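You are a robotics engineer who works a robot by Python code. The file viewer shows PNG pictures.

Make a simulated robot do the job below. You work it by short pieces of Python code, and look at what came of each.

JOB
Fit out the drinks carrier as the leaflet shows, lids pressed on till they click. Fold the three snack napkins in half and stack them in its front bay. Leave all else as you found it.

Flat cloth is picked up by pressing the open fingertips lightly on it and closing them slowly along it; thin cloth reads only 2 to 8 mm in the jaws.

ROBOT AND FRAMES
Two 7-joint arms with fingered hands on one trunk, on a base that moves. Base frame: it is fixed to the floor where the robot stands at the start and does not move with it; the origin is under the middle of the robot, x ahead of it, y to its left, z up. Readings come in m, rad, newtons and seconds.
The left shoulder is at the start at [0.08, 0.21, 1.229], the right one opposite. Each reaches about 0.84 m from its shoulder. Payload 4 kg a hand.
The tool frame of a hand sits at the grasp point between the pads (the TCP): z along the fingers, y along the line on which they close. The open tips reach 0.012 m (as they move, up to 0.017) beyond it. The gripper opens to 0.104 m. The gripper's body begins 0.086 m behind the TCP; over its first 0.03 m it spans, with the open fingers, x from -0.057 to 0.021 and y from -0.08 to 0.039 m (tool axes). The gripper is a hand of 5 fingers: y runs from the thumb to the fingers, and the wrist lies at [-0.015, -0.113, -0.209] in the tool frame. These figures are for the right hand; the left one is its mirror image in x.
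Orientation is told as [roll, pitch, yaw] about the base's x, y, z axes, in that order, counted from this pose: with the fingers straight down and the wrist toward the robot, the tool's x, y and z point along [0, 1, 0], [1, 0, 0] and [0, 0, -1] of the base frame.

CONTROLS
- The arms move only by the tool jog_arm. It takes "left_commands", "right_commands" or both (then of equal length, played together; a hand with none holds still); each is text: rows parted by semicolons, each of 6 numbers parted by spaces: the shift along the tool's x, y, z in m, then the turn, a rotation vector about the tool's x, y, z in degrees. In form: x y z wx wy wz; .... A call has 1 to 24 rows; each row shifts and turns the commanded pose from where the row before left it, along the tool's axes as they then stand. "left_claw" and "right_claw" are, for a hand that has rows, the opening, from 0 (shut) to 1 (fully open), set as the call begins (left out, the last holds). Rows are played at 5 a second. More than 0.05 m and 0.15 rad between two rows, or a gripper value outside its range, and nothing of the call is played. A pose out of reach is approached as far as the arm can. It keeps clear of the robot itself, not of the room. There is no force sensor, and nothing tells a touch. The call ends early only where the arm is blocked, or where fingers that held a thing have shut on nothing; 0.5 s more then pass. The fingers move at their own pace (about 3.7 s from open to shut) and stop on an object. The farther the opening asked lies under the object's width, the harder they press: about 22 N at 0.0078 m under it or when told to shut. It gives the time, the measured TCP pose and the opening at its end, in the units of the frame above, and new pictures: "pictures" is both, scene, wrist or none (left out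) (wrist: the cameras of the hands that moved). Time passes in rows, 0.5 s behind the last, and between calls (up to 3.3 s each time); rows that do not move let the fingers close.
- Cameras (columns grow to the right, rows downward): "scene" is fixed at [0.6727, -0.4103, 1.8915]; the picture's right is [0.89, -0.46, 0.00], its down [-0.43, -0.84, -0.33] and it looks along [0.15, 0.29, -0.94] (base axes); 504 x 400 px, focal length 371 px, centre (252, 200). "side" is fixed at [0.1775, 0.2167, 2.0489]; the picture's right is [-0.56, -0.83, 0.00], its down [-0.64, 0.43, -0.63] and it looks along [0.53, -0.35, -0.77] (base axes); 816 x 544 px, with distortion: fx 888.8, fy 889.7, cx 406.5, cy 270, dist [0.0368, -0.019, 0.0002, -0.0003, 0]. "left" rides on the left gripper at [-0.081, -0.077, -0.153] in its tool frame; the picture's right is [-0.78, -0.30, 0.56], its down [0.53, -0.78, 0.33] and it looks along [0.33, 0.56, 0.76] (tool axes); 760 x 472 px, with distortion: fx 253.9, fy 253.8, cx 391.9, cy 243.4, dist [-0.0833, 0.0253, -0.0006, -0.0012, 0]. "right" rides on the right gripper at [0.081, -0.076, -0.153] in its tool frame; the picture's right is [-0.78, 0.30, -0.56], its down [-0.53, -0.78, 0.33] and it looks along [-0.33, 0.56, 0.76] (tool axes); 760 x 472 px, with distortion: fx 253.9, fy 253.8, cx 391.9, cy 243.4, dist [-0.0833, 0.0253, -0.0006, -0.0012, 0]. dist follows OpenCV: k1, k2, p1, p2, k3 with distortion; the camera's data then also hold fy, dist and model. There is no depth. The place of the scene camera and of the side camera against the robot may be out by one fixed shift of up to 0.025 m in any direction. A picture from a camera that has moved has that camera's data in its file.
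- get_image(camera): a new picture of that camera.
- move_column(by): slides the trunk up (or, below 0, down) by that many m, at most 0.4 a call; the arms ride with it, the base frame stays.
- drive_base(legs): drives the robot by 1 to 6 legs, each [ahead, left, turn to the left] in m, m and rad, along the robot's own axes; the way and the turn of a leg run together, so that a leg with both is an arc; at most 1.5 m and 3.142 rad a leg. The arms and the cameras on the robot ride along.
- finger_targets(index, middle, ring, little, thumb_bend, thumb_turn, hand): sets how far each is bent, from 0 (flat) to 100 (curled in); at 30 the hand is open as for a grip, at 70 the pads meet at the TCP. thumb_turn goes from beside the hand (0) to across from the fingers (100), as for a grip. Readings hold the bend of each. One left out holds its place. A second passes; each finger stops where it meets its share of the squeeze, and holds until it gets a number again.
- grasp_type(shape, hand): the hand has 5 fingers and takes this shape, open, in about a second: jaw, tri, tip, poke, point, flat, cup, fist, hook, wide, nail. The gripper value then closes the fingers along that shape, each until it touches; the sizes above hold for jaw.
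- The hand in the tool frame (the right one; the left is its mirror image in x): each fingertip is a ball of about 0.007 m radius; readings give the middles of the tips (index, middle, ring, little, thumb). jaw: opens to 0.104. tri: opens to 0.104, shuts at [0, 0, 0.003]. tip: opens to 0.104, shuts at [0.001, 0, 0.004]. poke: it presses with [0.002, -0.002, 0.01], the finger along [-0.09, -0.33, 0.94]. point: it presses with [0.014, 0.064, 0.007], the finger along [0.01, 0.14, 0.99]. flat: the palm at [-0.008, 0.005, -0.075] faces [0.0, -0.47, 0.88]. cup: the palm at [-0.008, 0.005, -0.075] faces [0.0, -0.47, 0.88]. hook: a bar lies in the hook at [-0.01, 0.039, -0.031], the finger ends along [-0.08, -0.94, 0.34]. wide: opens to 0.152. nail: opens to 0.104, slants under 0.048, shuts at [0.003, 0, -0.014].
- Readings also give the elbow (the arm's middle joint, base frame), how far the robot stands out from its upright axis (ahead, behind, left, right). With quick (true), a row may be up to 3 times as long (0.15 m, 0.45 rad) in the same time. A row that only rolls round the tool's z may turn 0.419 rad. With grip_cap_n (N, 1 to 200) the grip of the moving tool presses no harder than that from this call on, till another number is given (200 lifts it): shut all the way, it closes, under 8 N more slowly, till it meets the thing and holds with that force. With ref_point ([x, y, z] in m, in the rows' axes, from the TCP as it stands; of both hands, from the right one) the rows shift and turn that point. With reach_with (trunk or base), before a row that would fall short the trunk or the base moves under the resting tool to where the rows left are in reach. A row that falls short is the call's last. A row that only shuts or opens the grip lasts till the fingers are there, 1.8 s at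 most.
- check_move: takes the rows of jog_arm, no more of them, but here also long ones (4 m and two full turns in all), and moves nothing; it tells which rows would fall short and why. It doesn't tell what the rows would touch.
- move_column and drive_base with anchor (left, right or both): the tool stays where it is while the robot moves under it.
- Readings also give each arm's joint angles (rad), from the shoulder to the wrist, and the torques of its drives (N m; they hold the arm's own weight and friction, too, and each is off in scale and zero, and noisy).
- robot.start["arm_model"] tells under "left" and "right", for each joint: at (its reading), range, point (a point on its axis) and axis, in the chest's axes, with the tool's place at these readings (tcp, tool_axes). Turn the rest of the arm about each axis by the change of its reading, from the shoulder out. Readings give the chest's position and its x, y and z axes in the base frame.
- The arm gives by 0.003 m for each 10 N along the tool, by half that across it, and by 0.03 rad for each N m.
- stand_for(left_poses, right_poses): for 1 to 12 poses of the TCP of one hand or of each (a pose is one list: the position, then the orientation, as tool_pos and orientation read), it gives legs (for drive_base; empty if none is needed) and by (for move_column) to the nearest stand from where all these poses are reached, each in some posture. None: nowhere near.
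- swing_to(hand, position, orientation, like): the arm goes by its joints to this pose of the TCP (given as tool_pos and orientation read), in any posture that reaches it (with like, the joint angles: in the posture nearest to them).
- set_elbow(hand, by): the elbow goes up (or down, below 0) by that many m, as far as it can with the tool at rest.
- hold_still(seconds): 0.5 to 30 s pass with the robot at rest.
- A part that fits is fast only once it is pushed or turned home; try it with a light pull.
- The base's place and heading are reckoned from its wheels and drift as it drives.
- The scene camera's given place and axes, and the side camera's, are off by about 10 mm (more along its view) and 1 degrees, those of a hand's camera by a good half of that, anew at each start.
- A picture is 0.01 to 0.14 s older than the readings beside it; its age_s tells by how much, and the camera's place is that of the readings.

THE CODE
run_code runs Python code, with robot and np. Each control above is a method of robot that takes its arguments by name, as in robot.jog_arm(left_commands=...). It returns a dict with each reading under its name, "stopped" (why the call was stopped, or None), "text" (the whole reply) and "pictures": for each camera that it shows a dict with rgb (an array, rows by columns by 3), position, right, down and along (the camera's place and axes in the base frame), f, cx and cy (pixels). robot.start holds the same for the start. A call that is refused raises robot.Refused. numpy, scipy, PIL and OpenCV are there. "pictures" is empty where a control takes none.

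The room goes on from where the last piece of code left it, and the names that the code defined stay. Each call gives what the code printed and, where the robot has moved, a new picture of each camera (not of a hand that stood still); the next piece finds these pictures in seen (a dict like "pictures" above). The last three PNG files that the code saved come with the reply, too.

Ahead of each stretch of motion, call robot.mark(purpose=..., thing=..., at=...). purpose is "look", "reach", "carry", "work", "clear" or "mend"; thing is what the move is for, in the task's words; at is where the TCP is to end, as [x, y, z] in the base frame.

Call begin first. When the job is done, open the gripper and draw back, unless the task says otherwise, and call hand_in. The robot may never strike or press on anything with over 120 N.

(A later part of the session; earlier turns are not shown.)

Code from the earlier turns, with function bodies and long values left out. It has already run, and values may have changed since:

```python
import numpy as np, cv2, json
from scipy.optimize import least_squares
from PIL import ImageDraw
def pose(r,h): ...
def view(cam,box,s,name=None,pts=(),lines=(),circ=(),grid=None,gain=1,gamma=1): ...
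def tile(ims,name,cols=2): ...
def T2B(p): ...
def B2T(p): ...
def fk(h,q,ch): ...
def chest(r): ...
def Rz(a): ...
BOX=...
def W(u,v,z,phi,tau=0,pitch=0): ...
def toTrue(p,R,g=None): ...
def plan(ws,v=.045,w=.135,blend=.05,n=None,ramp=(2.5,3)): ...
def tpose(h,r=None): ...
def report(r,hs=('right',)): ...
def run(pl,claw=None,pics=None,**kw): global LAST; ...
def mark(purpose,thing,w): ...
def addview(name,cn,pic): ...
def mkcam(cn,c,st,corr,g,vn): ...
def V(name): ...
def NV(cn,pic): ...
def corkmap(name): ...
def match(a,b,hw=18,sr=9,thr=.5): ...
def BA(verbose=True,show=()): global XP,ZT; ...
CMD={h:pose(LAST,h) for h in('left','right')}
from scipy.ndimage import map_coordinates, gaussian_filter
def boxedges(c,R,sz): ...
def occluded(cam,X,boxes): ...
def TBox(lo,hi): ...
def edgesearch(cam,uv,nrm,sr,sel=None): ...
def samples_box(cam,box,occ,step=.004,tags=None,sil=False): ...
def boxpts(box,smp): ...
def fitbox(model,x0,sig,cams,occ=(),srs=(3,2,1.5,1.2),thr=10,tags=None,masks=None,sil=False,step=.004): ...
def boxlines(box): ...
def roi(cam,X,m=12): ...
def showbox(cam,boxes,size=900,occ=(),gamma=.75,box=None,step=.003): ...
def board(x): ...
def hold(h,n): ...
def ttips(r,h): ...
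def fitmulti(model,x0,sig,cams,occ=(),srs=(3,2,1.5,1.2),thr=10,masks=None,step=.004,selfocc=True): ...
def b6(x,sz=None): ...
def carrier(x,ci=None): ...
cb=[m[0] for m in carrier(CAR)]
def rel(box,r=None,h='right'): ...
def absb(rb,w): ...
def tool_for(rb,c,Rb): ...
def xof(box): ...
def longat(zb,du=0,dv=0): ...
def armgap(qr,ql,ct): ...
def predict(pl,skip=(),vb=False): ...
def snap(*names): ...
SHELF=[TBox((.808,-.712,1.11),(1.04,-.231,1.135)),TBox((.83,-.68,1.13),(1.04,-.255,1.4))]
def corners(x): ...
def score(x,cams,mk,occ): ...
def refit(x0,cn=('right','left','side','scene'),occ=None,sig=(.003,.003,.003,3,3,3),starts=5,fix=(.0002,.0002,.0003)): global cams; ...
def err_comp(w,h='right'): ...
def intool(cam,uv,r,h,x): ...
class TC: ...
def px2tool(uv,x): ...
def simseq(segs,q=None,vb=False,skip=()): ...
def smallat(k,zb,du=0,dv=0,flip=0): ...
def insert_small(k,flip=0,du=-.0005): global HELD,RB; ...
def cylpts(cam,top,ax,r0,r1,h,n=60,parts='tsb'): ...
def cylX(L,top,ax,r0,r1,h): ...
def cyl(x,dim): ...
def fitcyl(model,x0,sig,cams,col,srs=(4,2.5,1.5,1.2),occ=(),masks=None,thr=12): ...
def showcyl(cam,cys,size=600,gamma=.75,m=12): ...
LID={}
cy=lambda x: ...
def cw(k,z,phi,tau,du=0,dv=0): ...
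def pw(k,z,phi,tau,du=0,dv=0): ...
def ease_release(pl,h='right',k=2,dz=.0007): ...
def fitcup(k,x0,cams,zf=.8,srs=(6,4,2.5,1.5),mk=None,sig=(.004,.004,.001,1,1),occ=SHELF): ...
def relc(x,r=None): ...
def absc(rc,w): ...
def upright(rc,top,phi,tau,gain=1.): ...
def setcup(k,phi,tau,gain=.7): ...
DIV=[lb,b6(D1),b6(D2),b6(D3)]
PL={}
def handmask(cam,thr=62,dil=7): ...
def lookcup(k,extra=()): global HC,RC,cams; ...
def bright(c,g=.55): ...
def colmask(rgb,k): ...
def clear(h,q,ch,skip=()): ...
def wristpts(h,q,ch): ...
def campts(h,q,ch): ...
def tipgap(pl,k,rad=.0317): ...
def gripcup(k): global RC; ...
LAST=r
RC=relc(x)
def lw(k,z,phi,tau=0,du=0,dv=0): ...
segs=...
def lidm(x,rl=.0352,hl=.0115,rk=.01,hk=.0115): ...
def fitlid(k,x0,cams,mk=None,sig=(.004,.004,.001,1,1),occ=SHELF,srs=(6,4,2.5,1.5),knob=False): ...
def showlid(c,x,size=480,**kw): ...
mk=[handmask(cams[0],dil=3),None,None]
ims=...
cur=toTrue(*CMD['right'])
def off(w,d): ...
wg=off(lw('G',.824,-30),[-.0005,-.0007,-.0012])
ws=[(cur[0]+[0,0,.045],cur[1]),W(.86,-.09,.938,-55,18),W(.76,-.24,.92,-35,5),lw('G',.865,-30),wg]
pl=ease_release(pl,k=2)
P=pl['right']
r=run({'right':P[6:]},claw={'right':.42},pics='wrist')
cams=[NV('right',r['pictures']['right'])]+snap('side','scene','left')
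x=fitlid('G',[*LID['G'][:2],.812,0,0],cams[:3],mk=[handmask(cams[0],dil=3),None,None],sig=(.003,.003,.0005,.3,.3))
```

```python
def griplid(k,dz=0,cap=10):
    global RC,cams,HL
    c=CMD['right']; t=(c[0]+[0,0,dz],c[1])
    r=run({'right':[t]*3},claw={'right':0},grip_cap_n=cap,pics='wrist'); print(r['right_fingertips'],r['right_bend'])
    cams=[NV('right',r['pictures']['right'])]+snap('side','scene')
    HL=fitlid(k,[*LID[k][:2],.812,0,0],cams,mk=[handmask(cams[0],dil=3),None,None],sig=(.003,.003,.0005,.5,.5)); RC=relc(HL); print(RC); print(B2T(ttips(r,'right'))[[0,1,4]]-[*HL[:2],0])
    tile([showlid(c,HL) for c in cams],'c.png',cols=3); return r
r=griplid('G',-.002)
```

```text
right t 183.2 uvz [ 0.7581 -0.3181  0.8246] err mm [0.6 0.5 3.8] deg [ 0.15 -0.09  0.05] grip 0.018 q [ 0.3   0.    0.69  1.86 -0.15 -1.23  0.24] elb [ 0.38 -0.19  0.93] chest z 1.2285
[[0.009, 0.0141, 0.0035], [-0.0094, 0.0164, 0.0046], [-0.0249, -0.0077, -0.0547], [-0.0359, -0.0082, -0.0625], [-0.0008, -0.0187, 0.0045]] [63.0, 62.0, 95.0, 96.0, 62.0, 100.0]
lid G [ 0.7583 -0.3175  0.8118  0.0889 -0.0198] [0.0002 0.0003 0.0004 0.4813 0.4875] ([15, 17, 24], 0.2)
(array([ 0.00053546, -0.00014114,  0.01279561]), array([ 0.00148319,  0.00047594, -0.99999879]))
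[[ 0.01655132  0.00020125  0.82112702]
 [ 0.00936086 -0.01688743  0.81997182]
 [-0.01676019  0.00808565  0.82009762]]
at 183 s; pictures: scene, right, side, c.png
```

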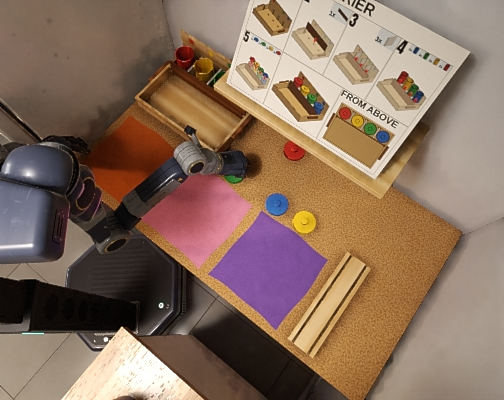

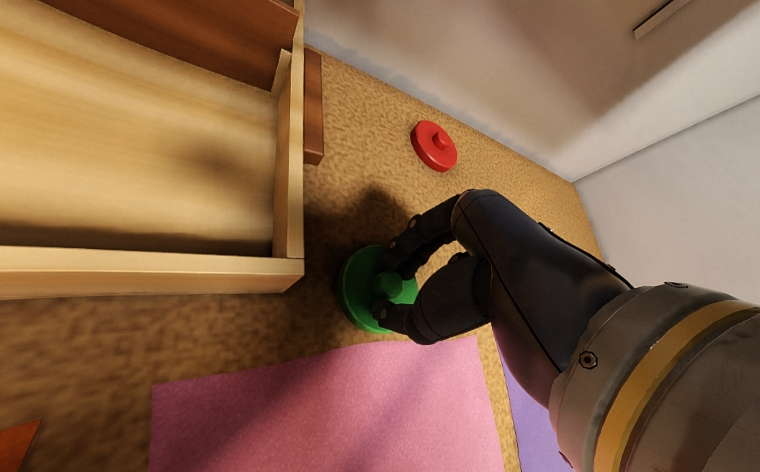

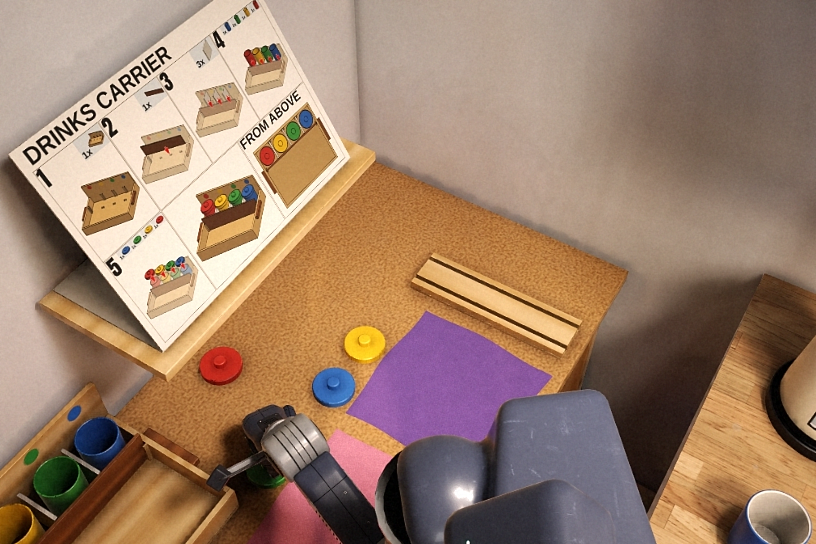

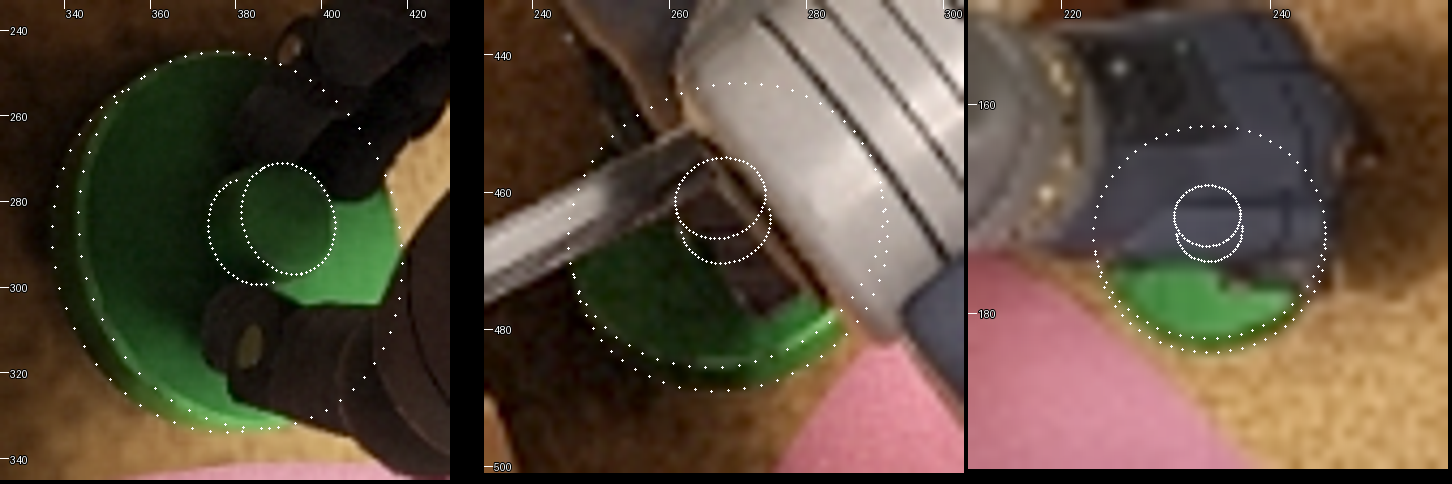

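```python
g=robot.get_image(camera='right'); print([k for k in g]); print(g['text'][:1500])
cams=snap('right','side','scene','left')
for k in 'GBYR':
    try: x=fitcup(k,[*PL[k][:2],.8955,0,0],cams[:3],occ=SHELF+cb+DIV,sig=(.002,.002,.0005,.3,.3),srs=(4,2.5,1.5))
    except Exception as e: print(k,e)
ws=[lw('G',.86,-30),W(.762,-.27,.905,-32),W(.80,-.17,.932,-35),W(.88,-.12,.935,-40),upright(RC,[PL['G'][0]-.003,PL['G'][1],.921],-40,0)]
pl=plan({'right':ws},v=.036,blend=[.02,.04,.04,.04],ramp=(3,3)); predict(pl)
for p in pl['right']: print(np.round(absc(RC,toTrue(*p)),3))
```

```text
['stopped', 'text', 'taken', 'pictures']
taken
G [ 0.9661 -0.1153  0.8953 -0.0189  0.0408] [0.0005 0.0003 0.0005 0.2881 0.2976] ([0, 37, 15], 0.31)
B [ 0.9645 -0.1921  0.8953  0.019   0.0336] [0.0005 0.0003 0.0005 0.285  0.2959] ([0, 46, 0], 0.24)
Y [ 0.9686 -0.0305  0.8957 -0.0125 -0.008 ] [0.0006 0.0003 0.0005 0.2937 0.2982] ([0, 10, 30], 0.2)
R [0.9672 0.0492 0.8955 0.013  0.0137] [0.0007 0.0008 0.0005 0.2992 0.2988] ([0, 0, 42], 0.27)
right rows 14 ikerr 0.0 d 0.502 q [ 0.2   0.91  0.4   1.03 -0.8  -1.44  0.8 ] elb [ 0.59 -0.09  1.03] clear (0.056, 'palm', 'shelf', 6)
arms gap (0.074, 'upper', 'cam', 7)
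[ 0.758 -0.318  0.814 -0.06   0.066]
[ 0.758 -0.317  0.831 -0.06   0.066]
[ 0.759 -0.306  0.858 -0.059  0.067]
[ 0.762 -0.28   0.881 -0.058  0.068]
[ 0.77  -0.249  0.897 -0.057  0.069]
[ 0.782 -0.218  0.906 -0.056  0.07 ]
[ 0.796 -0.187  0.914 -0.054  0.071]
[ 0.818 -0.16   0.919 -0.053  0.072]
[ 0.847 -0.14   0.921 -0.05   0.074]
[ 0.879 -0.125  0.922 -0.044  0.068]
[ 0.913 -0.117  0.922 -0.029  0.046]
[ 0.942 -0.115  0.921 -0.013  0.021]
[ 0.96  -0.114  0.921 -0.003  0.005]
[ 0.966 -0.114  0.921 -0.     0.   ]
at 183 s; pictures: none, as the robot has not moved
```

```python
PL['G'][:2]=[.967,-.1148]
ws=[lw('G',.86,-30),W(.762,-.27,.905,-32),W(.80,-.17,.932,-35),W(.88,-.12,.935,-40),upright(RC,[PL['G'][0]-.003,PL['G'][1]-.001,.920],-40,0)]
pl=plan({'right':ws},v=.036,blend=[.02,.04,.04,.04],ramp=(3,3))
mark('carry','green lid',upright(RC,[*PL['G'][:2],.90],-40,0))
r=run(pl,pics='wrist'); print(r['right_fingertips'],r['right_bend'])
cams=snap('right','side','scene','left')
x=absc(RC,toTrue(*pose(LAST,'right')))
tile([showcyl(c,[m[0] for m in lidm(x)]+[cyl([*PL['G'][:2],.8955,0,0],(.0317,.0314,.02))],size=480,gamma=.6) for c in cams],'c.png',cols=4)
```

```text
right t 186.4 uvz [ 0.9645 -0.1157  0.9355] err mm [0.8 0.7 2.7] deg [ 0.04  0.   -0.03] grip 0.0132 q [ 0.18  0.9   0.42  1.07 -0.81 -1.45  0.78] elb [ 0.59 -0.08  1.03] chest z 1.2292
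[[0.0094, 0.0141, 0.0037], [-0.0084, 0.0128, 0.004], [-0.0253, -0.0036, -0.0663], [-0.0374, -0.0048, -0.0697], [0.0001, -0.0148, 0.0027]] [64.0, 66.0, 100.0, 100.0, 65.0, 100.0]
at 186 s; pictures: scene, right, side, c.png
```

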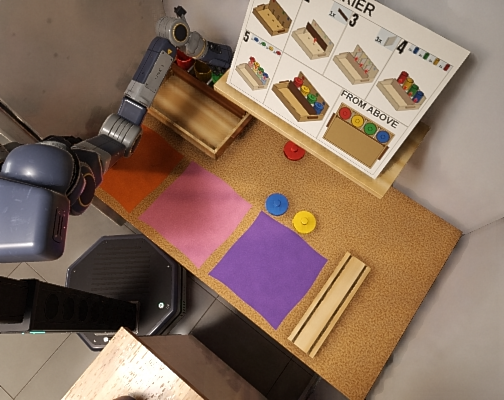

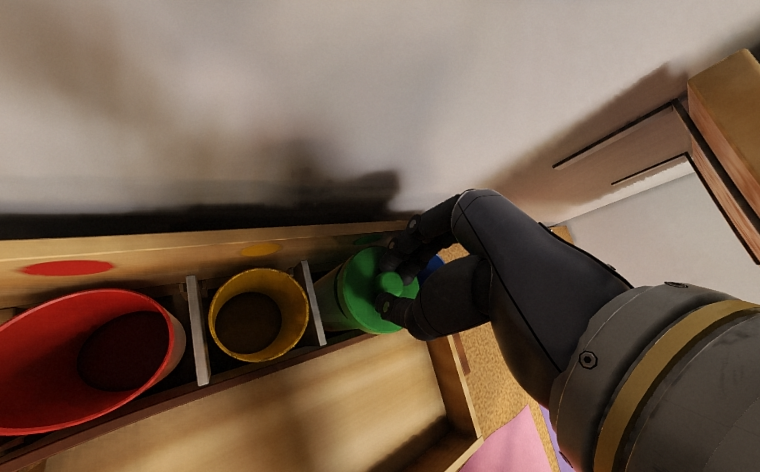

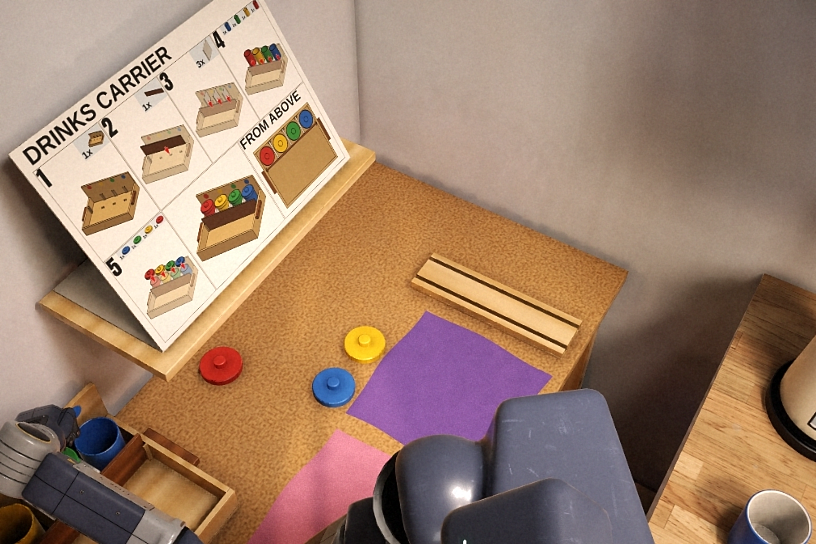

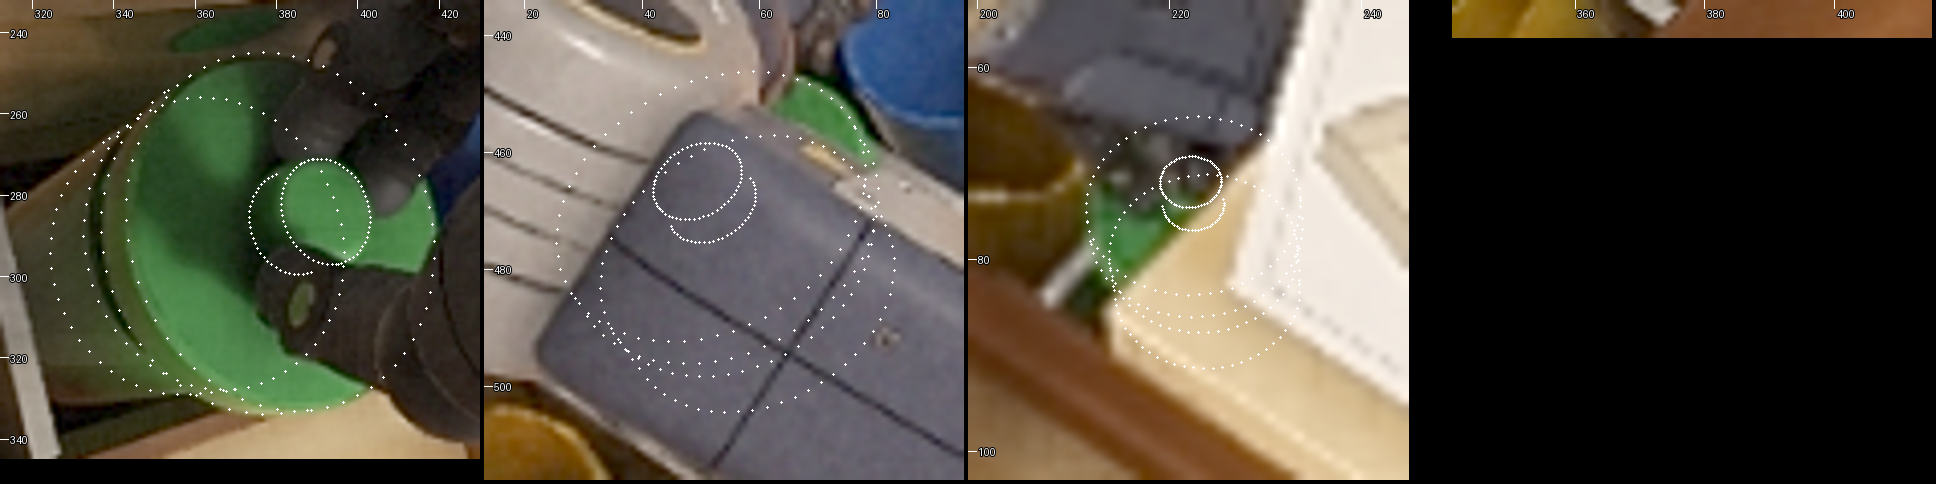

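```python
c=cams[0]
# average several frames against noise
def avgcam(name,n=6):
    ps=[robot.get_image(camera=name)['pictures'][name] for i in range(n)]
    p=dict(ps[0]); a=np.mean([q['rgb'].astype(float) for q in ps],0); print('frame diff',np.abs(ps[0]['rgb'].astype(float)-ps[1]['rgb']).mean()); p['rgb']=np.round(a).astype(np.uint8); return NV(name,p)
c=avgcam('right')
view(c,(300,225,440,350),10,gamma=.55,grid=20).save('c.png')
```

```text
frame diff 9.421546981861432
at 186 s; pictures: c.png
```

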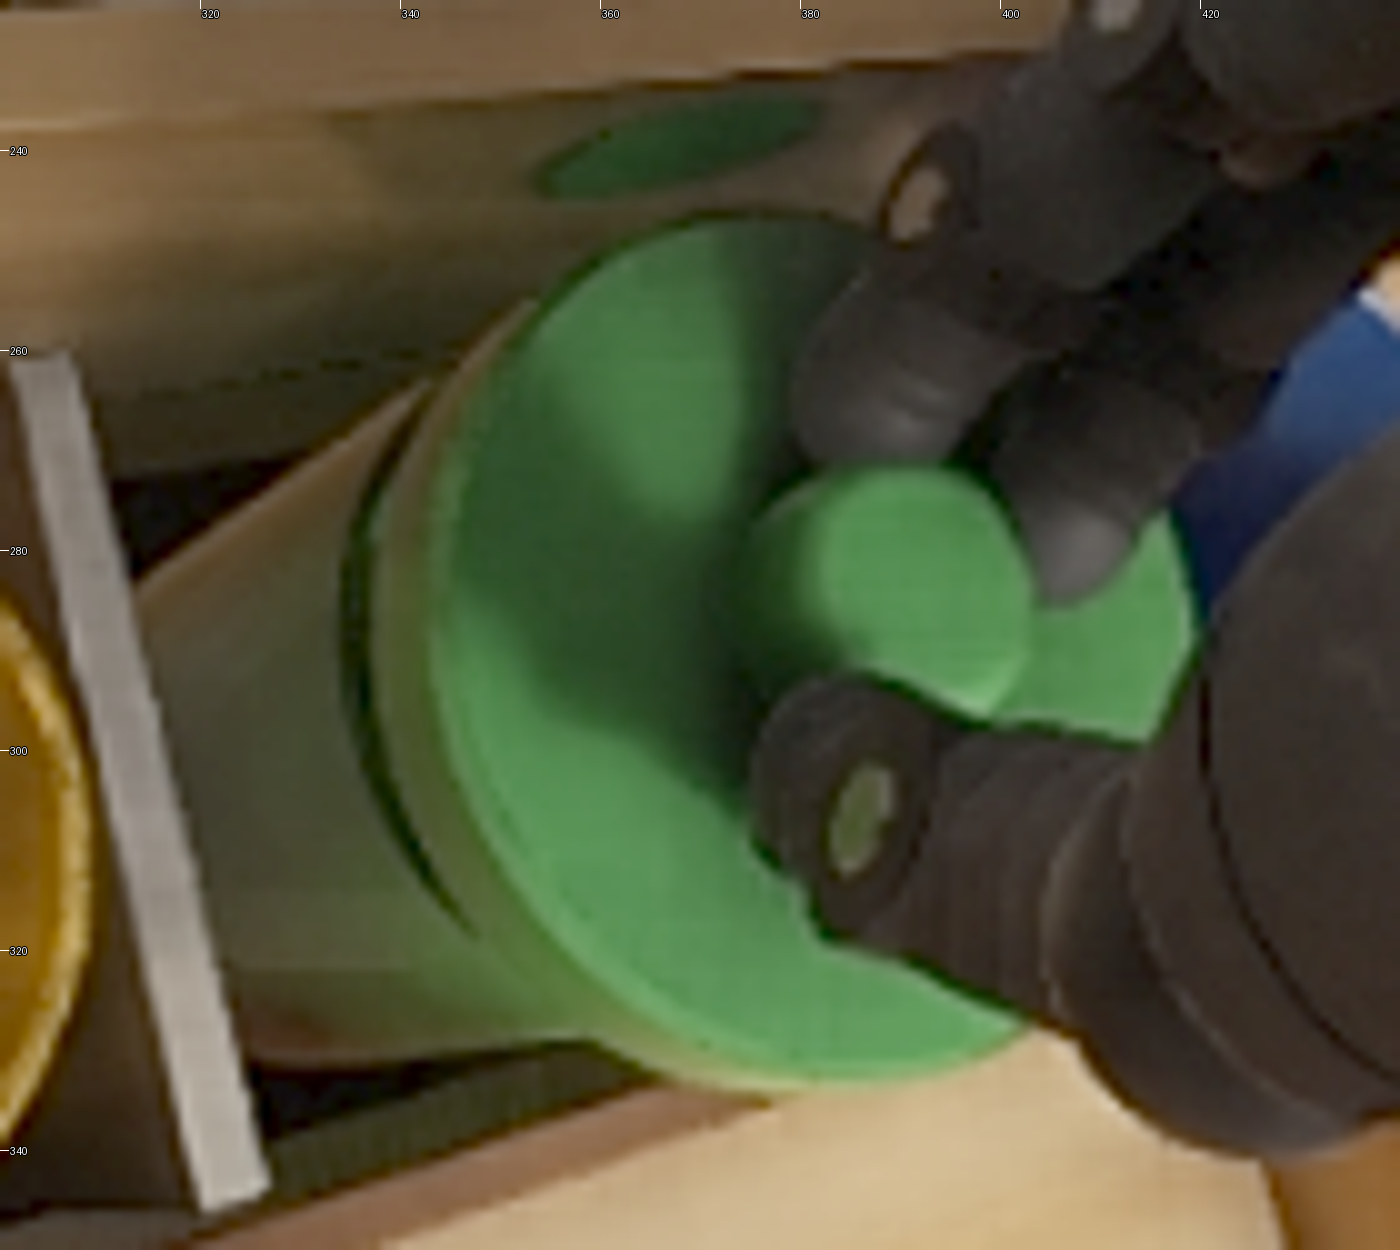

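```python
def fitedges(model,x0,sig,cams,masks,srs=(3,2,1.5,1.2),thr=5,name=None,box=None):
    """model(x)-> list of (cyl,parts); plain edge fit without colour test"""
    x0=np.array(x0,float); sig=np.array(sig,float); x=x0.copy()
    for sr in srs:
        data=[]
        for ci,cam in enumerate(cams):
            H,Wd=cam.rgb.shape[:2]
            for bi,(cy,parts) in enumerate(model(x)):
                L=cylpts(cam,*cy,parts=parts.replace('n','tf'),n=72)
                if 'n' in parts: Lb=cylpts(cam,*cy,parts='t',n=72); L=np.array([l for l in L if l[1]>0 or not (abs(Lb[:,0]-l[0])<1e-6).any()])
                X,Tn=cylX(L,*cy); uv=cam.proj(X); cc=(X-cam.pos)@cam.R
                ok=(cc[:,2]>.02)&(np.hypot(cc[:,0],cc[:,1])<2.2*cc[:,2])&(uv[:,0]>6)&(uv[:,0]<Wd-6)&(uv[:,1]>6)&(uv[:,1]<H-6)&~occluded(cam,X,SHELF+cb+DIV)
                if masks[ci] is not None: ok&=~masks[ci][np.clip(uv[:,1].astype(int),0,H-1),np.clip(uv[:,0].astype(int),0,Wd-1)]
                if ok.sum()<2: continue
                L,X,Tn,uv=L[ok],X[ok],Tn[ok],uv[ok]
                t=cam.proj(X+1e-4*Tn)-uv; t/=np.linalg.norm(t,axis=1,keepdims=True); nr=np.stack([-t[:,1],t[:,0]],1)
                o_,st=edgesearch(cam,uv,nr,sr); q=uv+nr*o_[:,None]; ok=st>thr
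                if ok.any(): data.append((ci,bi,L[ok],q[ok],nr[ok]))
        def res(x):
            ms=model(x); return np.concatenate([((cams[ci].proj(cylX(L,*ms[bi][0])[0])-q)*n).sum(1) for ci,bi,L,q,n in data])
        sc=max(.35,sr/4)
        def f(x): e=res(x)/sc; return np.r_[np.sign(e)*np.sqrt(np.log1p(e*e))*.6,(x-x0)/sig]
        o=least_squares(f,x,x_scale=sig,max_nfev=25); x=o.x
    e=res(x); global EDG; EDG=data
    return x,np.sqrt(np.diag(np.linalg.inv(o.jac.T@o.jac))),([len(d[2]) for d in data],round(float(np.median(abs(e))),2))
def hullmask(cam,cys,dil=3):
    m=np.zeros(cam.rgb.shape[:2],'u1')
    for cy in cys:
        uv=cam.proj(cylX(cylpts(cam,*cy,parts='tfsb'),*cy)[0]); cv2.fillConvexPoly(m,cv2.convexHull(np.round(uv).astype('i4')),1)
    return cv2.dilate(m,np.ones((dil,dil)))>0
def fingermask(cam):
    im=cv2.GaussianBlur(cam.rgb,(0,0),.8).astype(float)+3; sat=(im.max(2)-im.min(2))/im.max(2)
    m=(sat<.42)&(im.max(2)<70); m[:,:372]=False; return cv2.dilate(m.astype('u1'),np.ones((5,5)))>0
def drawfit(cam,cys,box,s,pts=()):
    im=view(cam,box,s,gamma=.55,grid=20); d=ImageDraw.Draw(im)
    for cy in cys:
        for u,v in (cam.proj(cylX(cylpts(cam,*cy,parts='tfsb'),*cy)[0])-box[:2])*s: d.ellipse([u-1,v-1,u+1,v+1],fill=(255,255,255))
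    for q in pts:
        for u,v in (q-box[:2])*s: d.ellipse([u-1.5,v-1.5,u+1.5,v+1.5],fill=(255,0,255))
    return im
cb_=bright(c,.6); fm=fingermask(c)
x0=absc(RC,toTrue(*pose(LAST,'right')))
def lm(x,rl=.035,hl=.012,rk=.01,hk=.012):
    cy=cyl(x,(rl,rl,hl)); return [(cy,'tfb'),((cy[0]+cy[1]*hk,cy[1],rk,rk,hk),'tf')]
xl,sd,q=fitedges(lm,x0,(.002,.002,.001,4,4),[cb_],[fm]); print('lid',np.round(x0,4),np.round(xl,4),np.round(sd,4),q); pts=[d[3] for d in EDG]
lmask=hullmask(c,[m[0] for m in lm(xl)],2)|fm
for k in 'YR':
    xx,sd,q=fitedges(lambda x:[(cyl([*x[:2],.8955,0,0],(x[2],x[2],.02)),'t'),(cyl([*x[:2],.8955,0,0],(x[3],x[3],.02)),'n')],[*PL[k][:2],.0317,.0297],(.002,.002,.001,.001),[cb_],[None]); print(k,np.round(xx,4),np.round(sd,4),q); pts+=[d[3] for d in EDG]
def cm(x,ri=.0297): return [(cyl([*x[:2],.8955,0,0],(.0317,.0313,.045)),'s'),(cyl([*x[:2],.8955,0,0],(ri,ri,.02)),'n')]
xc,sd,q=fitedges(cm,PL['G'][:2],(.003,.003),[cb_],[lmask]); print('cup',np.round(xc,4),np.round(sd,4),q); pts+=[d[3] for d in EDG]
drawfit(c,[m[0] for m in lm(xl)+cm(xc)],np.array([200,225,440,375]),7,pts).save('c.png')
```

```text
lid [ 0.9648 -0.1151  0.9227  0.0402  0.0018] [ 0.9644 -0.1147  0.9235 -1.3257  0.2604] [0.0001 0.0003 0.0005 0.5584 0.6572] ([70, 28], 0.28)
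Y [ 0.9682 -0.0303  0.032   0.0297] [0.0001 0.0001 0.0001 0.0002] ([66, 11], 0.21)
R [0.9682 0.0511 0.0318 0.0296] [0.0001 0.0002 0.0001 0.0002] ([32, 23], 0.19)
cup [ 0.9683 -0.1169] [0.0003 0.0004] ([11, 4], 0.25)
at 186 s; pictures: c.png
```

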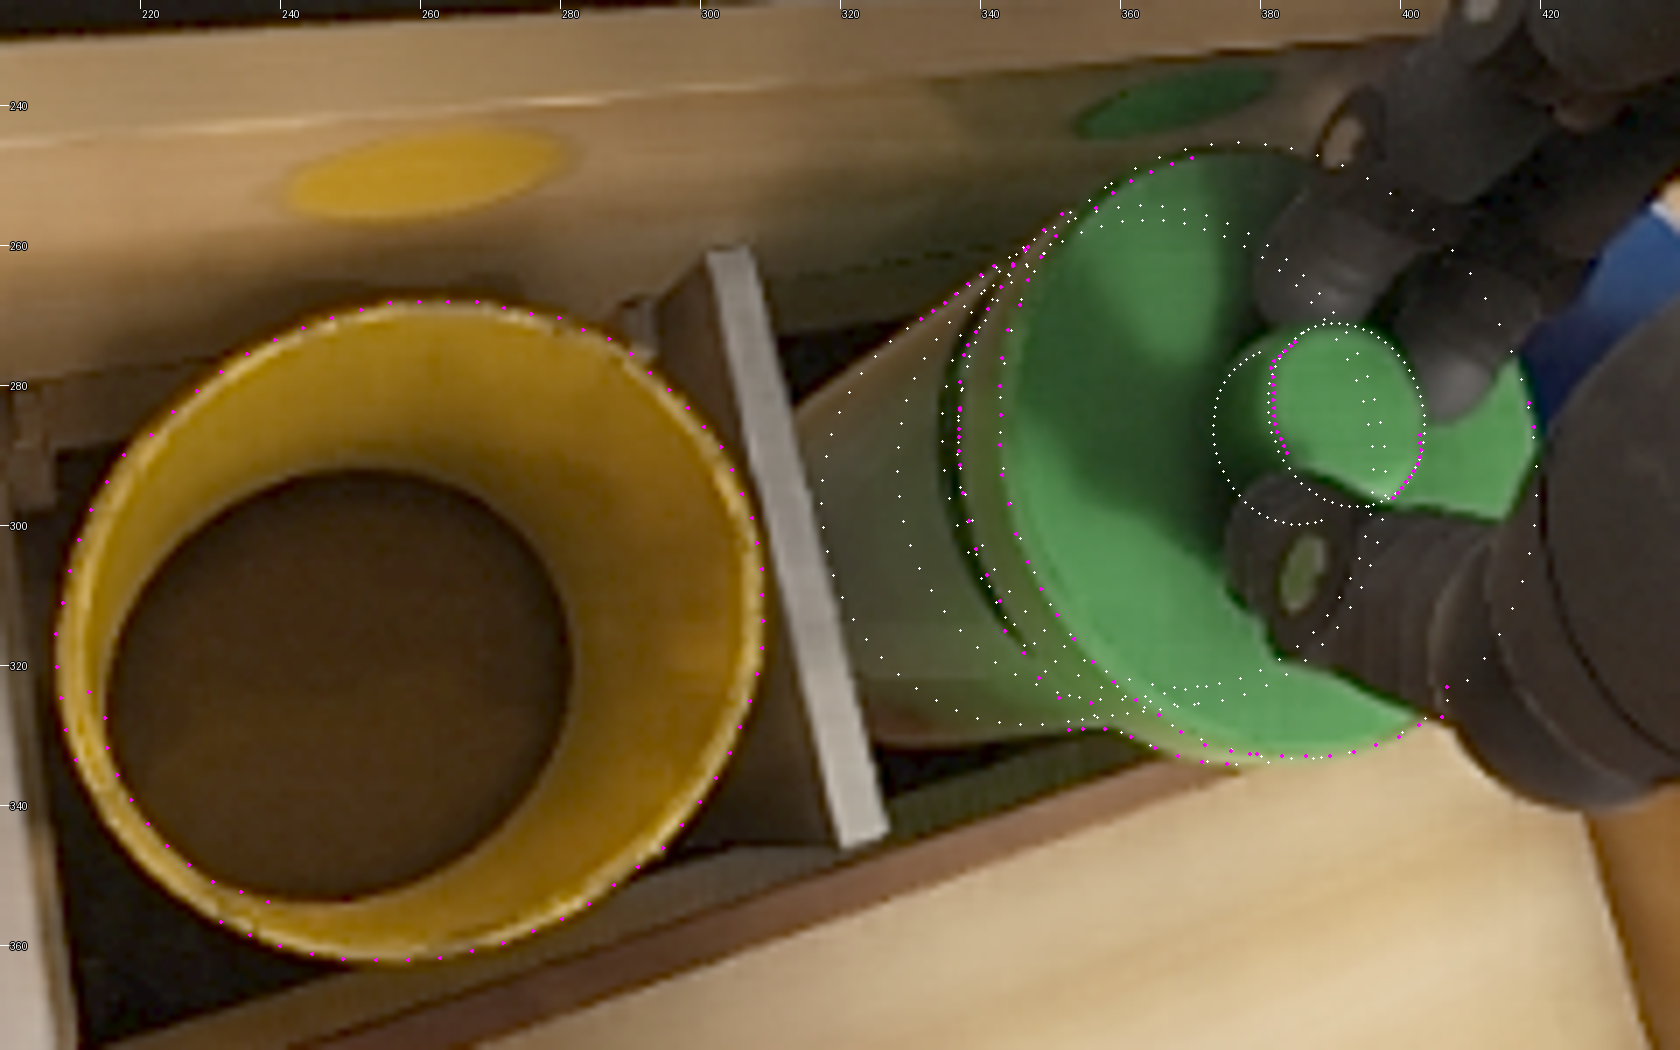

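```python
def fitunder(c,xy0,xl,ri=.0297,zr=.8955):
    """cup under a hovering lid: inner near rim (bright->dark inward) plus the two side outlines"""
    b=bright(c,.6); g=b.rgb.astype('f4').mean(2); lmask=hullmask(c,[m[0] for m in lm(xl)],1)|fingermask(c); x=np.array(xy0,float)
    M=lambda x:[cyl([*x[:2],zr,0,0],(ri,ri,.02)),cyl([*x[:2],zr,0,0],(.0318,.0313,.06))]
    for sr in (4,2,1.5):
        D=[]
        for bi,cy in enumerate(M(x)):
            if bi==0:
                L=cylpts(c,*cy,parts='b',n=120); L[:,1]=0
            else: L=cylpts(c,*cy,parts='s')
            X,Tn=cylX(L,*cy); uv=c.proj(X); t=c.proj(X+1e-4*Tn)-uv; t/=np.linalg.norm(t,axis=1,keepdims=True); nr=np.stack([-t[:,1],t[:,0]],1)
            mid=c.proj(cy[0]-cy[1]*(0 if bi==0 else .03))[0]; nr*=np.sign(((uv-mid)*nr).sum(1))[:,None]
            if bi==0:
                ts=np.arange(-sr-.5,sr+.51,.25); q=uv[:,None]+nr[:,None]*ts[None,:,None]-.5; pr=map_coordinates(g,[q[...,1],q[...,0]],order=1); gr=gaussian_filter(pr[:,4:]-pr[:,:-4],(1,1)); i=gr.argmax(1); o_=ts[2:-2][i]; st=gr.max(1)*(i>0)*(i<gr.shape[1]-1)
            else: o_,st=edgesearch(b,uv,nr,sr)
            q=uv+nr*o_[:,None]; qi=q-nr*.8; ok=(st>6)&~lmask[qi[:,1].astype(int),qi[:,0].astype(int)]&~occluded(c,X,cb+DIV); D.append((bi,L[ok],q[ok],nr[ok]))
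        res=lambda x:np.concatenate([((c.proj(cylX(L,*M(x)[bi])[0])-q)*n).sum(1) for bi,L,q,n in D if len(L)])
        o=least_squares(lambda x:np.r_[res(x),(x-xy0)/.005],x,loss='soft_l1',f_scale=.4,x_scale=.001); x=o.x
    print('cup',np.round(x,4),[len(d[1]) for d in D],np.round(np.median(abs(res(x))),2)); return x,M(x),[d[2] for d in D]
xc,Mc,pts=fitunder(c,PL['G'][:2],xl)
drawfit(c,[m[0] for m in lm(xl)]+Mc[:1],np.array([300,235,430,345]),8,pts).save('c.png')
print(LAST['right_joint torques'])
```

```text
cup [ 0.9675 -0.1138] [31, 19] 0.27
[0.01, 13.99, -1.96, 5.57, -0.58, 0.7, 0.06]
at 186 s; pictures: c.png
```

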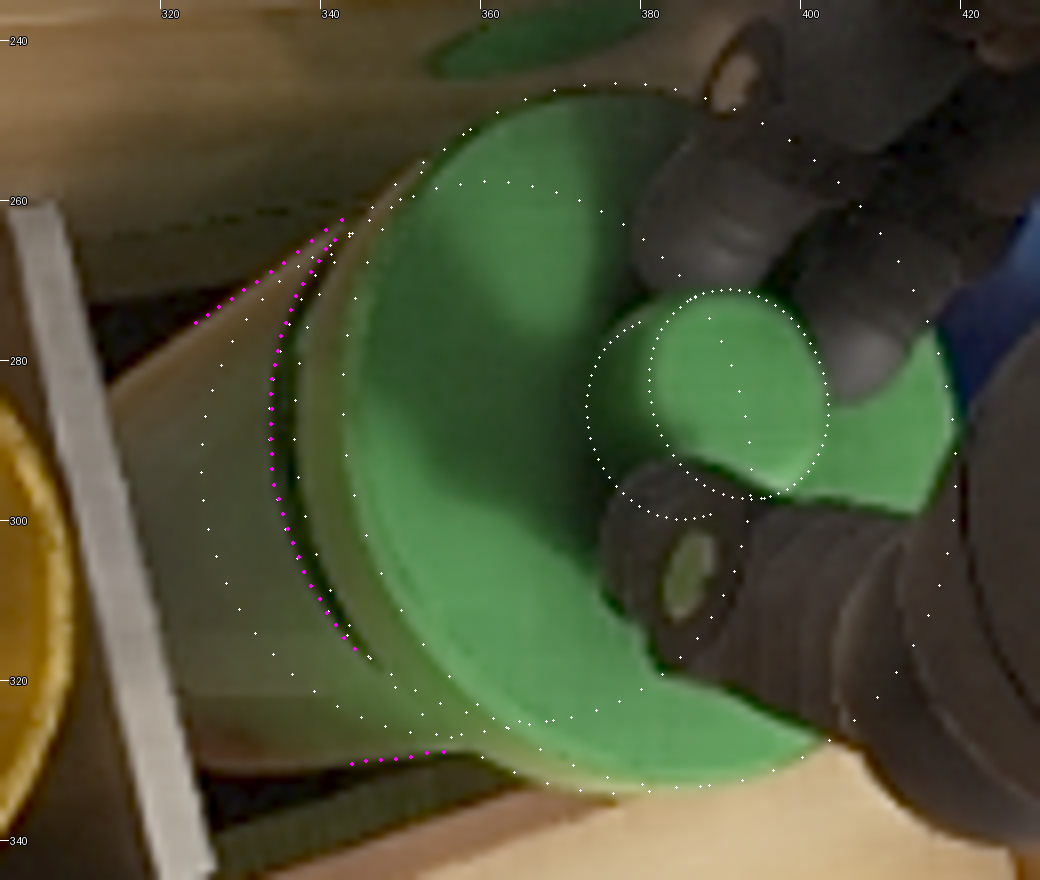

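```python
PL['G'][:2]=xc; xl2=xl.copy(); xl2[3:]*=.5; xl2[2]=.9232; RC=relc(xl2)
def force(r,r0):
    ct=toTrue(*chest(r)); q=np.array(r['right_joint angles']); p,R,ps,ax=fk('right',q,ct); J=np.array([np.cross(ax[i],p-ps[i]) for i in range(7)])
    dt=np.array(r['right_joint torques'])-np.array(r0['right_joint torques']); return B2T(np.linalg.lstsq(J,dt,rcond=None)[0])-B2T(np.zeros(3))
def seelid(show=True,sig=(.002,.002,.002,4,4)):
    global c,xl
    c=avgcam('right',4); x0=absc(RC,toTrue(*pose(LAST,'right')))
    xl,sd,q=fitedges(lm,x0,sig,[bright(c,.6)],[fingermask(c)]); print('lid rigid',np.round(x0,4),'seen',np.round(xl,4),np.round(sd,4),q)
    if show: drawfit(c,[m[0] for m in lm(xl)],np.array([300,230,435,345]),7).save('c.png')
    return xl
R_H=LAST
w1=err_comp(upright(RC,[*xc,.914],-40,0)); w2=err_comp(upright(RC,[*xc,.8985],-40,0))
pl=plan({'right':[w1,w2]},blend=.002,v=.006,ramp=(1.5,2.5)); predict(pl)
r=run(pl,pics='wrist'); print(r['right_fingertips'],r['right_bend'],'F',force(r,R_H),r['right_joint torques'])
seelid()
```

```text
right rows 7 ikerr 0.0 d 0.505 q [ 0.19  0.88  0.43  1.01 -0.8  -1.38  0.82] elb [ 0.59 -0.09  1.02] clear (0.057, 'palm', 'wall', 2)
arms gap (0.111, 'upper', 'cam', 4)
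right t 187.9 uvz [ 0.9673 -0.1155  0.9136] err mm [0.5 0.1 5.5] deg [-0.24 -0.49 -0.06] grip 0.0132 q [ 0.19  0.87  0.42  1.04 -0.8  -1.39  0.81] elb [ 0.58 -0.08  1.02] chest z 1.2293
[[0.0094, 0.0141, 0.0037], [-0.0084, 0.0128, 0.004], [-0.0253, -0.0036, -0.0663], [-0.0374, -0.0048, -0.0697], [0.0001, -0.0148, 0.0027]] [64.0, 66.0, 100.0, 100.0, 65.0, 100.0] F [ 0.51720854  1.08707436 -4.96673825] [-0.61, 11.7, -1.49, 3.58, -0.32, 0.38, 0.07]
frame diff 4.60266224353256
lid rigid [ 0.9673 -0.1145  0.9013 -0.2838 -0.4875] seen [ 0.9675 -0.1145  0.9016 -0.6964  0.0108] [0.0001 0.0003 0.0006 0.6032 0.6686] ([61, 27], 0.24)
at 188 s; pictures: scene, right, side, c.png
```

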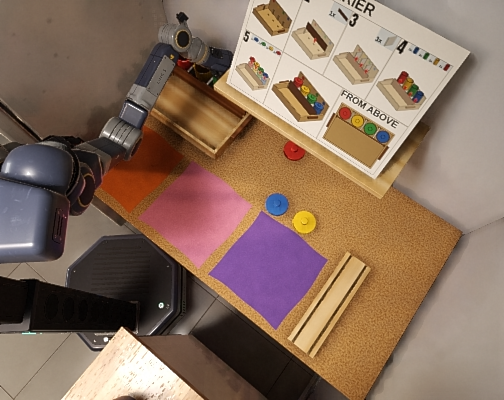

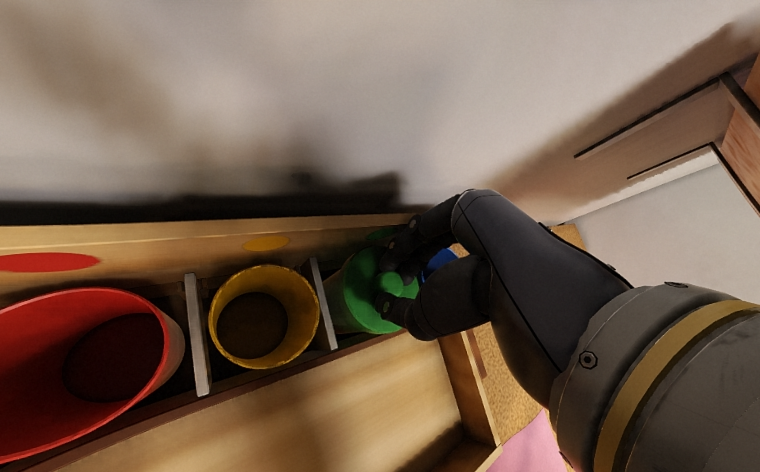

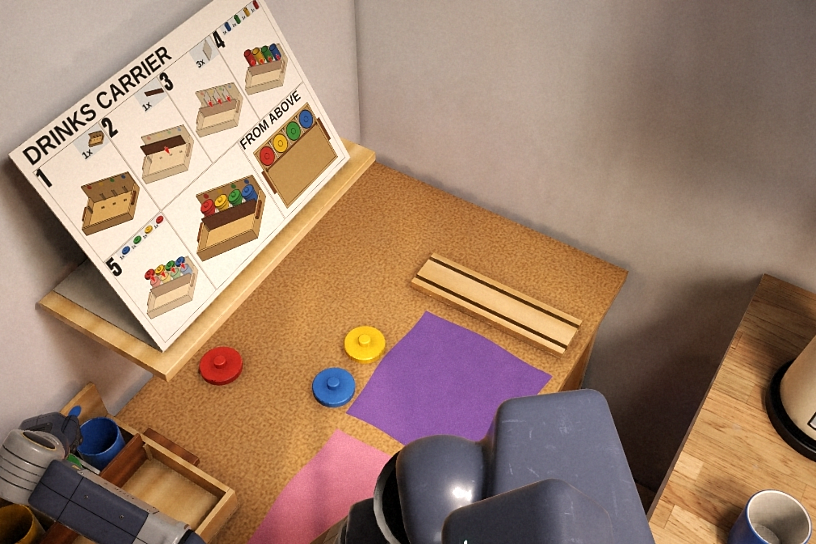

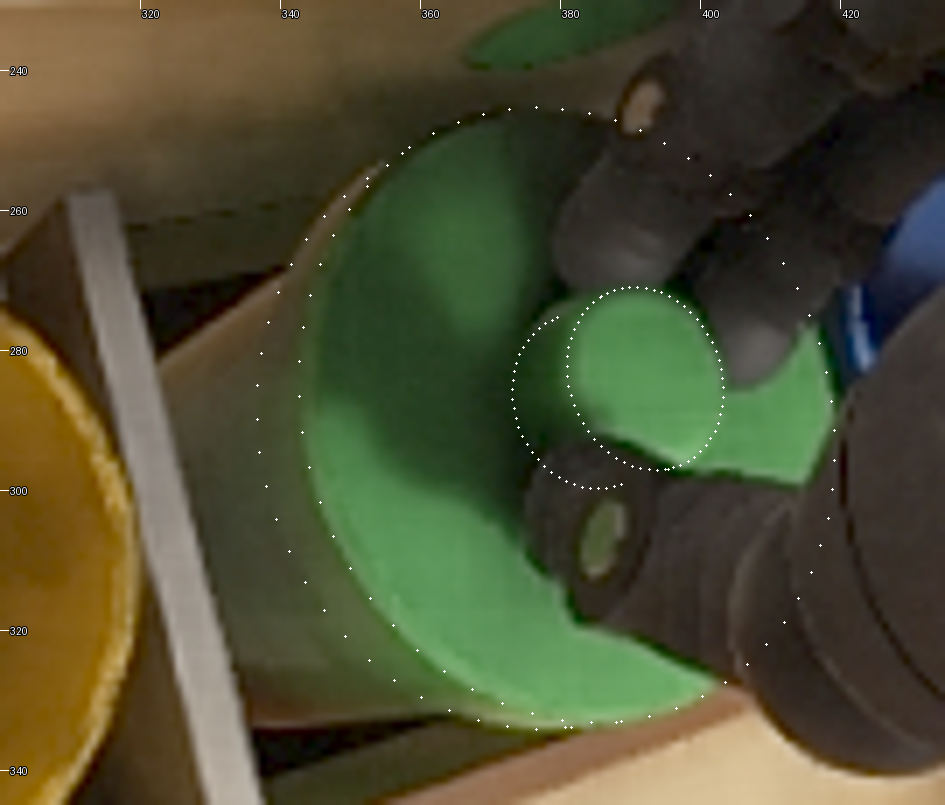

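```python
def zmove(dzs,**kw):
    c_=CMD['right']; return run({'right':[(c_[0]+[0,0,d],c_[1]) for d in dzs]},**kw)
mark('work','green lid',off(toTrue(*pose(LAST,'right')),[0,0,-.003]))
r=zmove([-.002,-.0045,-.0065,-.007],pics='wrist'); print(r['right_fingertips'],r['right_bend'],'F',force(r,R_H),r['right_joint torques'])
seelid()
```

```text
right t 188.9 uvz [ 0.9678 -0.1152  0.9123] err mm [ 1.   0.4 11.2] deg [-0.07 -0.63 -0.23] grip 0.0132 q [ 0.19  0.88  0.43  1.02 -0.8  -1.38  0.82] elb [ 0.58 -0.08  1.02] chest z 1.2293
[[0.0094, 0.0141, 0.0037], [-0.0084, 0.0128, 0.004], [-0.0253, -0.0036, -0.0663], [-0.0374, -0.0048, -0.0697], [0.0007, -0.0145, 0.0028]] [64.0, 65.0, 100.0, 100.0, 65.0, 100.0] F [  2.31622649   1.76625878 -12.14216207] [-0.79, 8.82, -0.16, 0.82, 0.35, -0.1, 0.0]
frame diff 12.187794565863813
lid rigid [ 0.9678 -0.1141  0.9    -0.1102 -0.6346] seen [ 0.9676 -0.114   0.9008 -1.2562 -0.1941] [0.0001 0.0003 0.0006 0.576  0.6755] ([60, 29], 0.2)
at 189 s; pictures: scene, side, c.png
```

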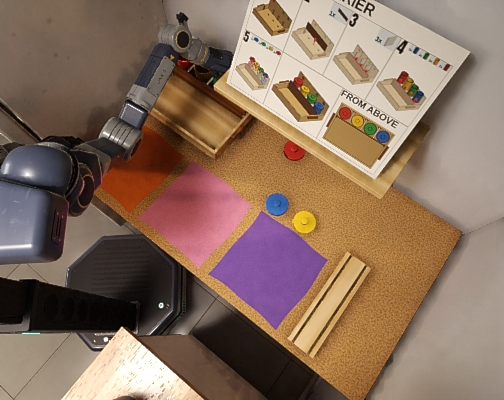

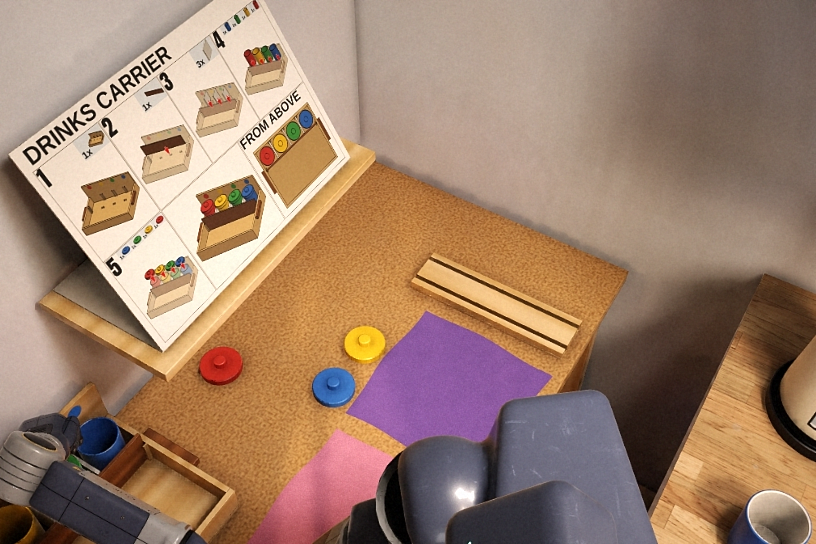

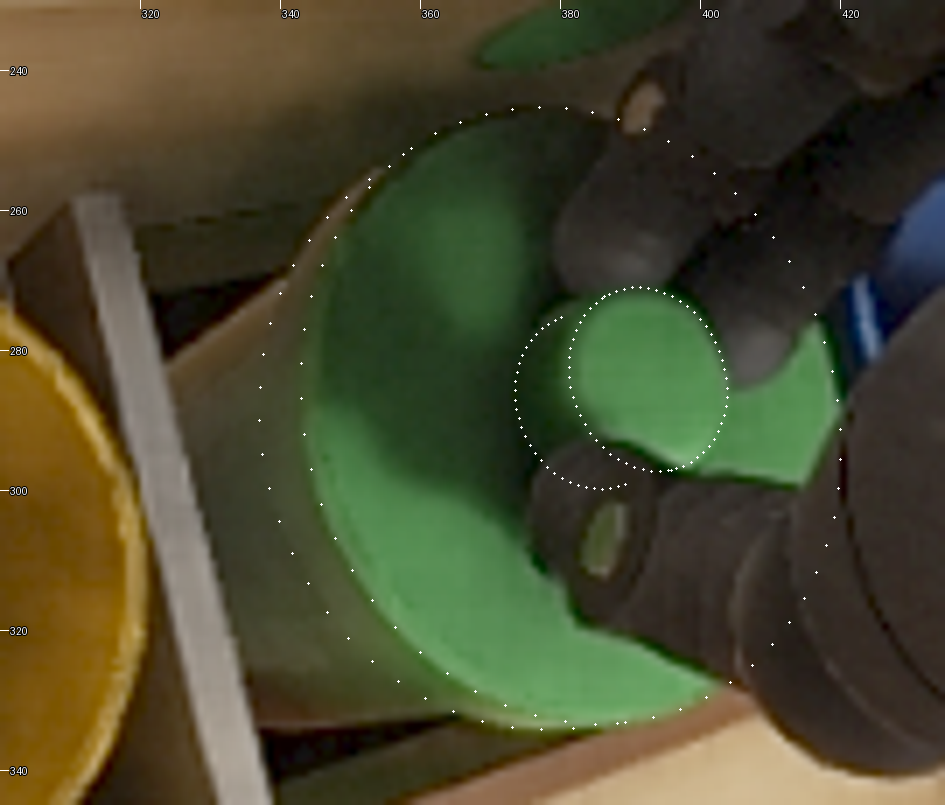

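```python
r=zmove([-.003,-.006,-.009,-.010],pics='wrist'); print(r['right_fingertips'],r['right_bend'],'F',force(r,R_H),r['right_joint torques'])
seelid()
```

```text
right t 189.9 uvz [ 0.9678 -0.115   0.9121] err mm [ 1.   0.6 21. ] deg [ 0.1  -1.15 -0.23] grip 0.0128 q [ 0.19  0.87  0.43  1.02 -0.79 -1.37  0.83] elb [ 0.58 -0.08  1.02] chest z 1.2294
[[0.0074, 0.0146, 0.004], [-0.0084, 0.0128, 0.004], [-0.0253, -0.0036, -0.0663], [-0.0374, -0.0048, -0.0697], [0.0005, -0.0143, 0.0031]] [64.0, 65.0, 100.0, 100.0, 65.0, 100.0] F [  3.69819089   1.97672476 -25.30573348] [-0.84, 1.84, 1.22, -3.68, 0.97, -0.9, -0.08]
frame diff 3.2395805456437703
lid rigid [ 0.9679 -0.1138  0.8998  0.055  -1.1493] seen [ 0.9674 -0.114   0.9006 -1.0175 -0.1352] [0.0001 0.0003 0.0006 0.5058 0.7301] ([55, 27], 0.22)
at 190 s; pictures: scene, side, c.png
```

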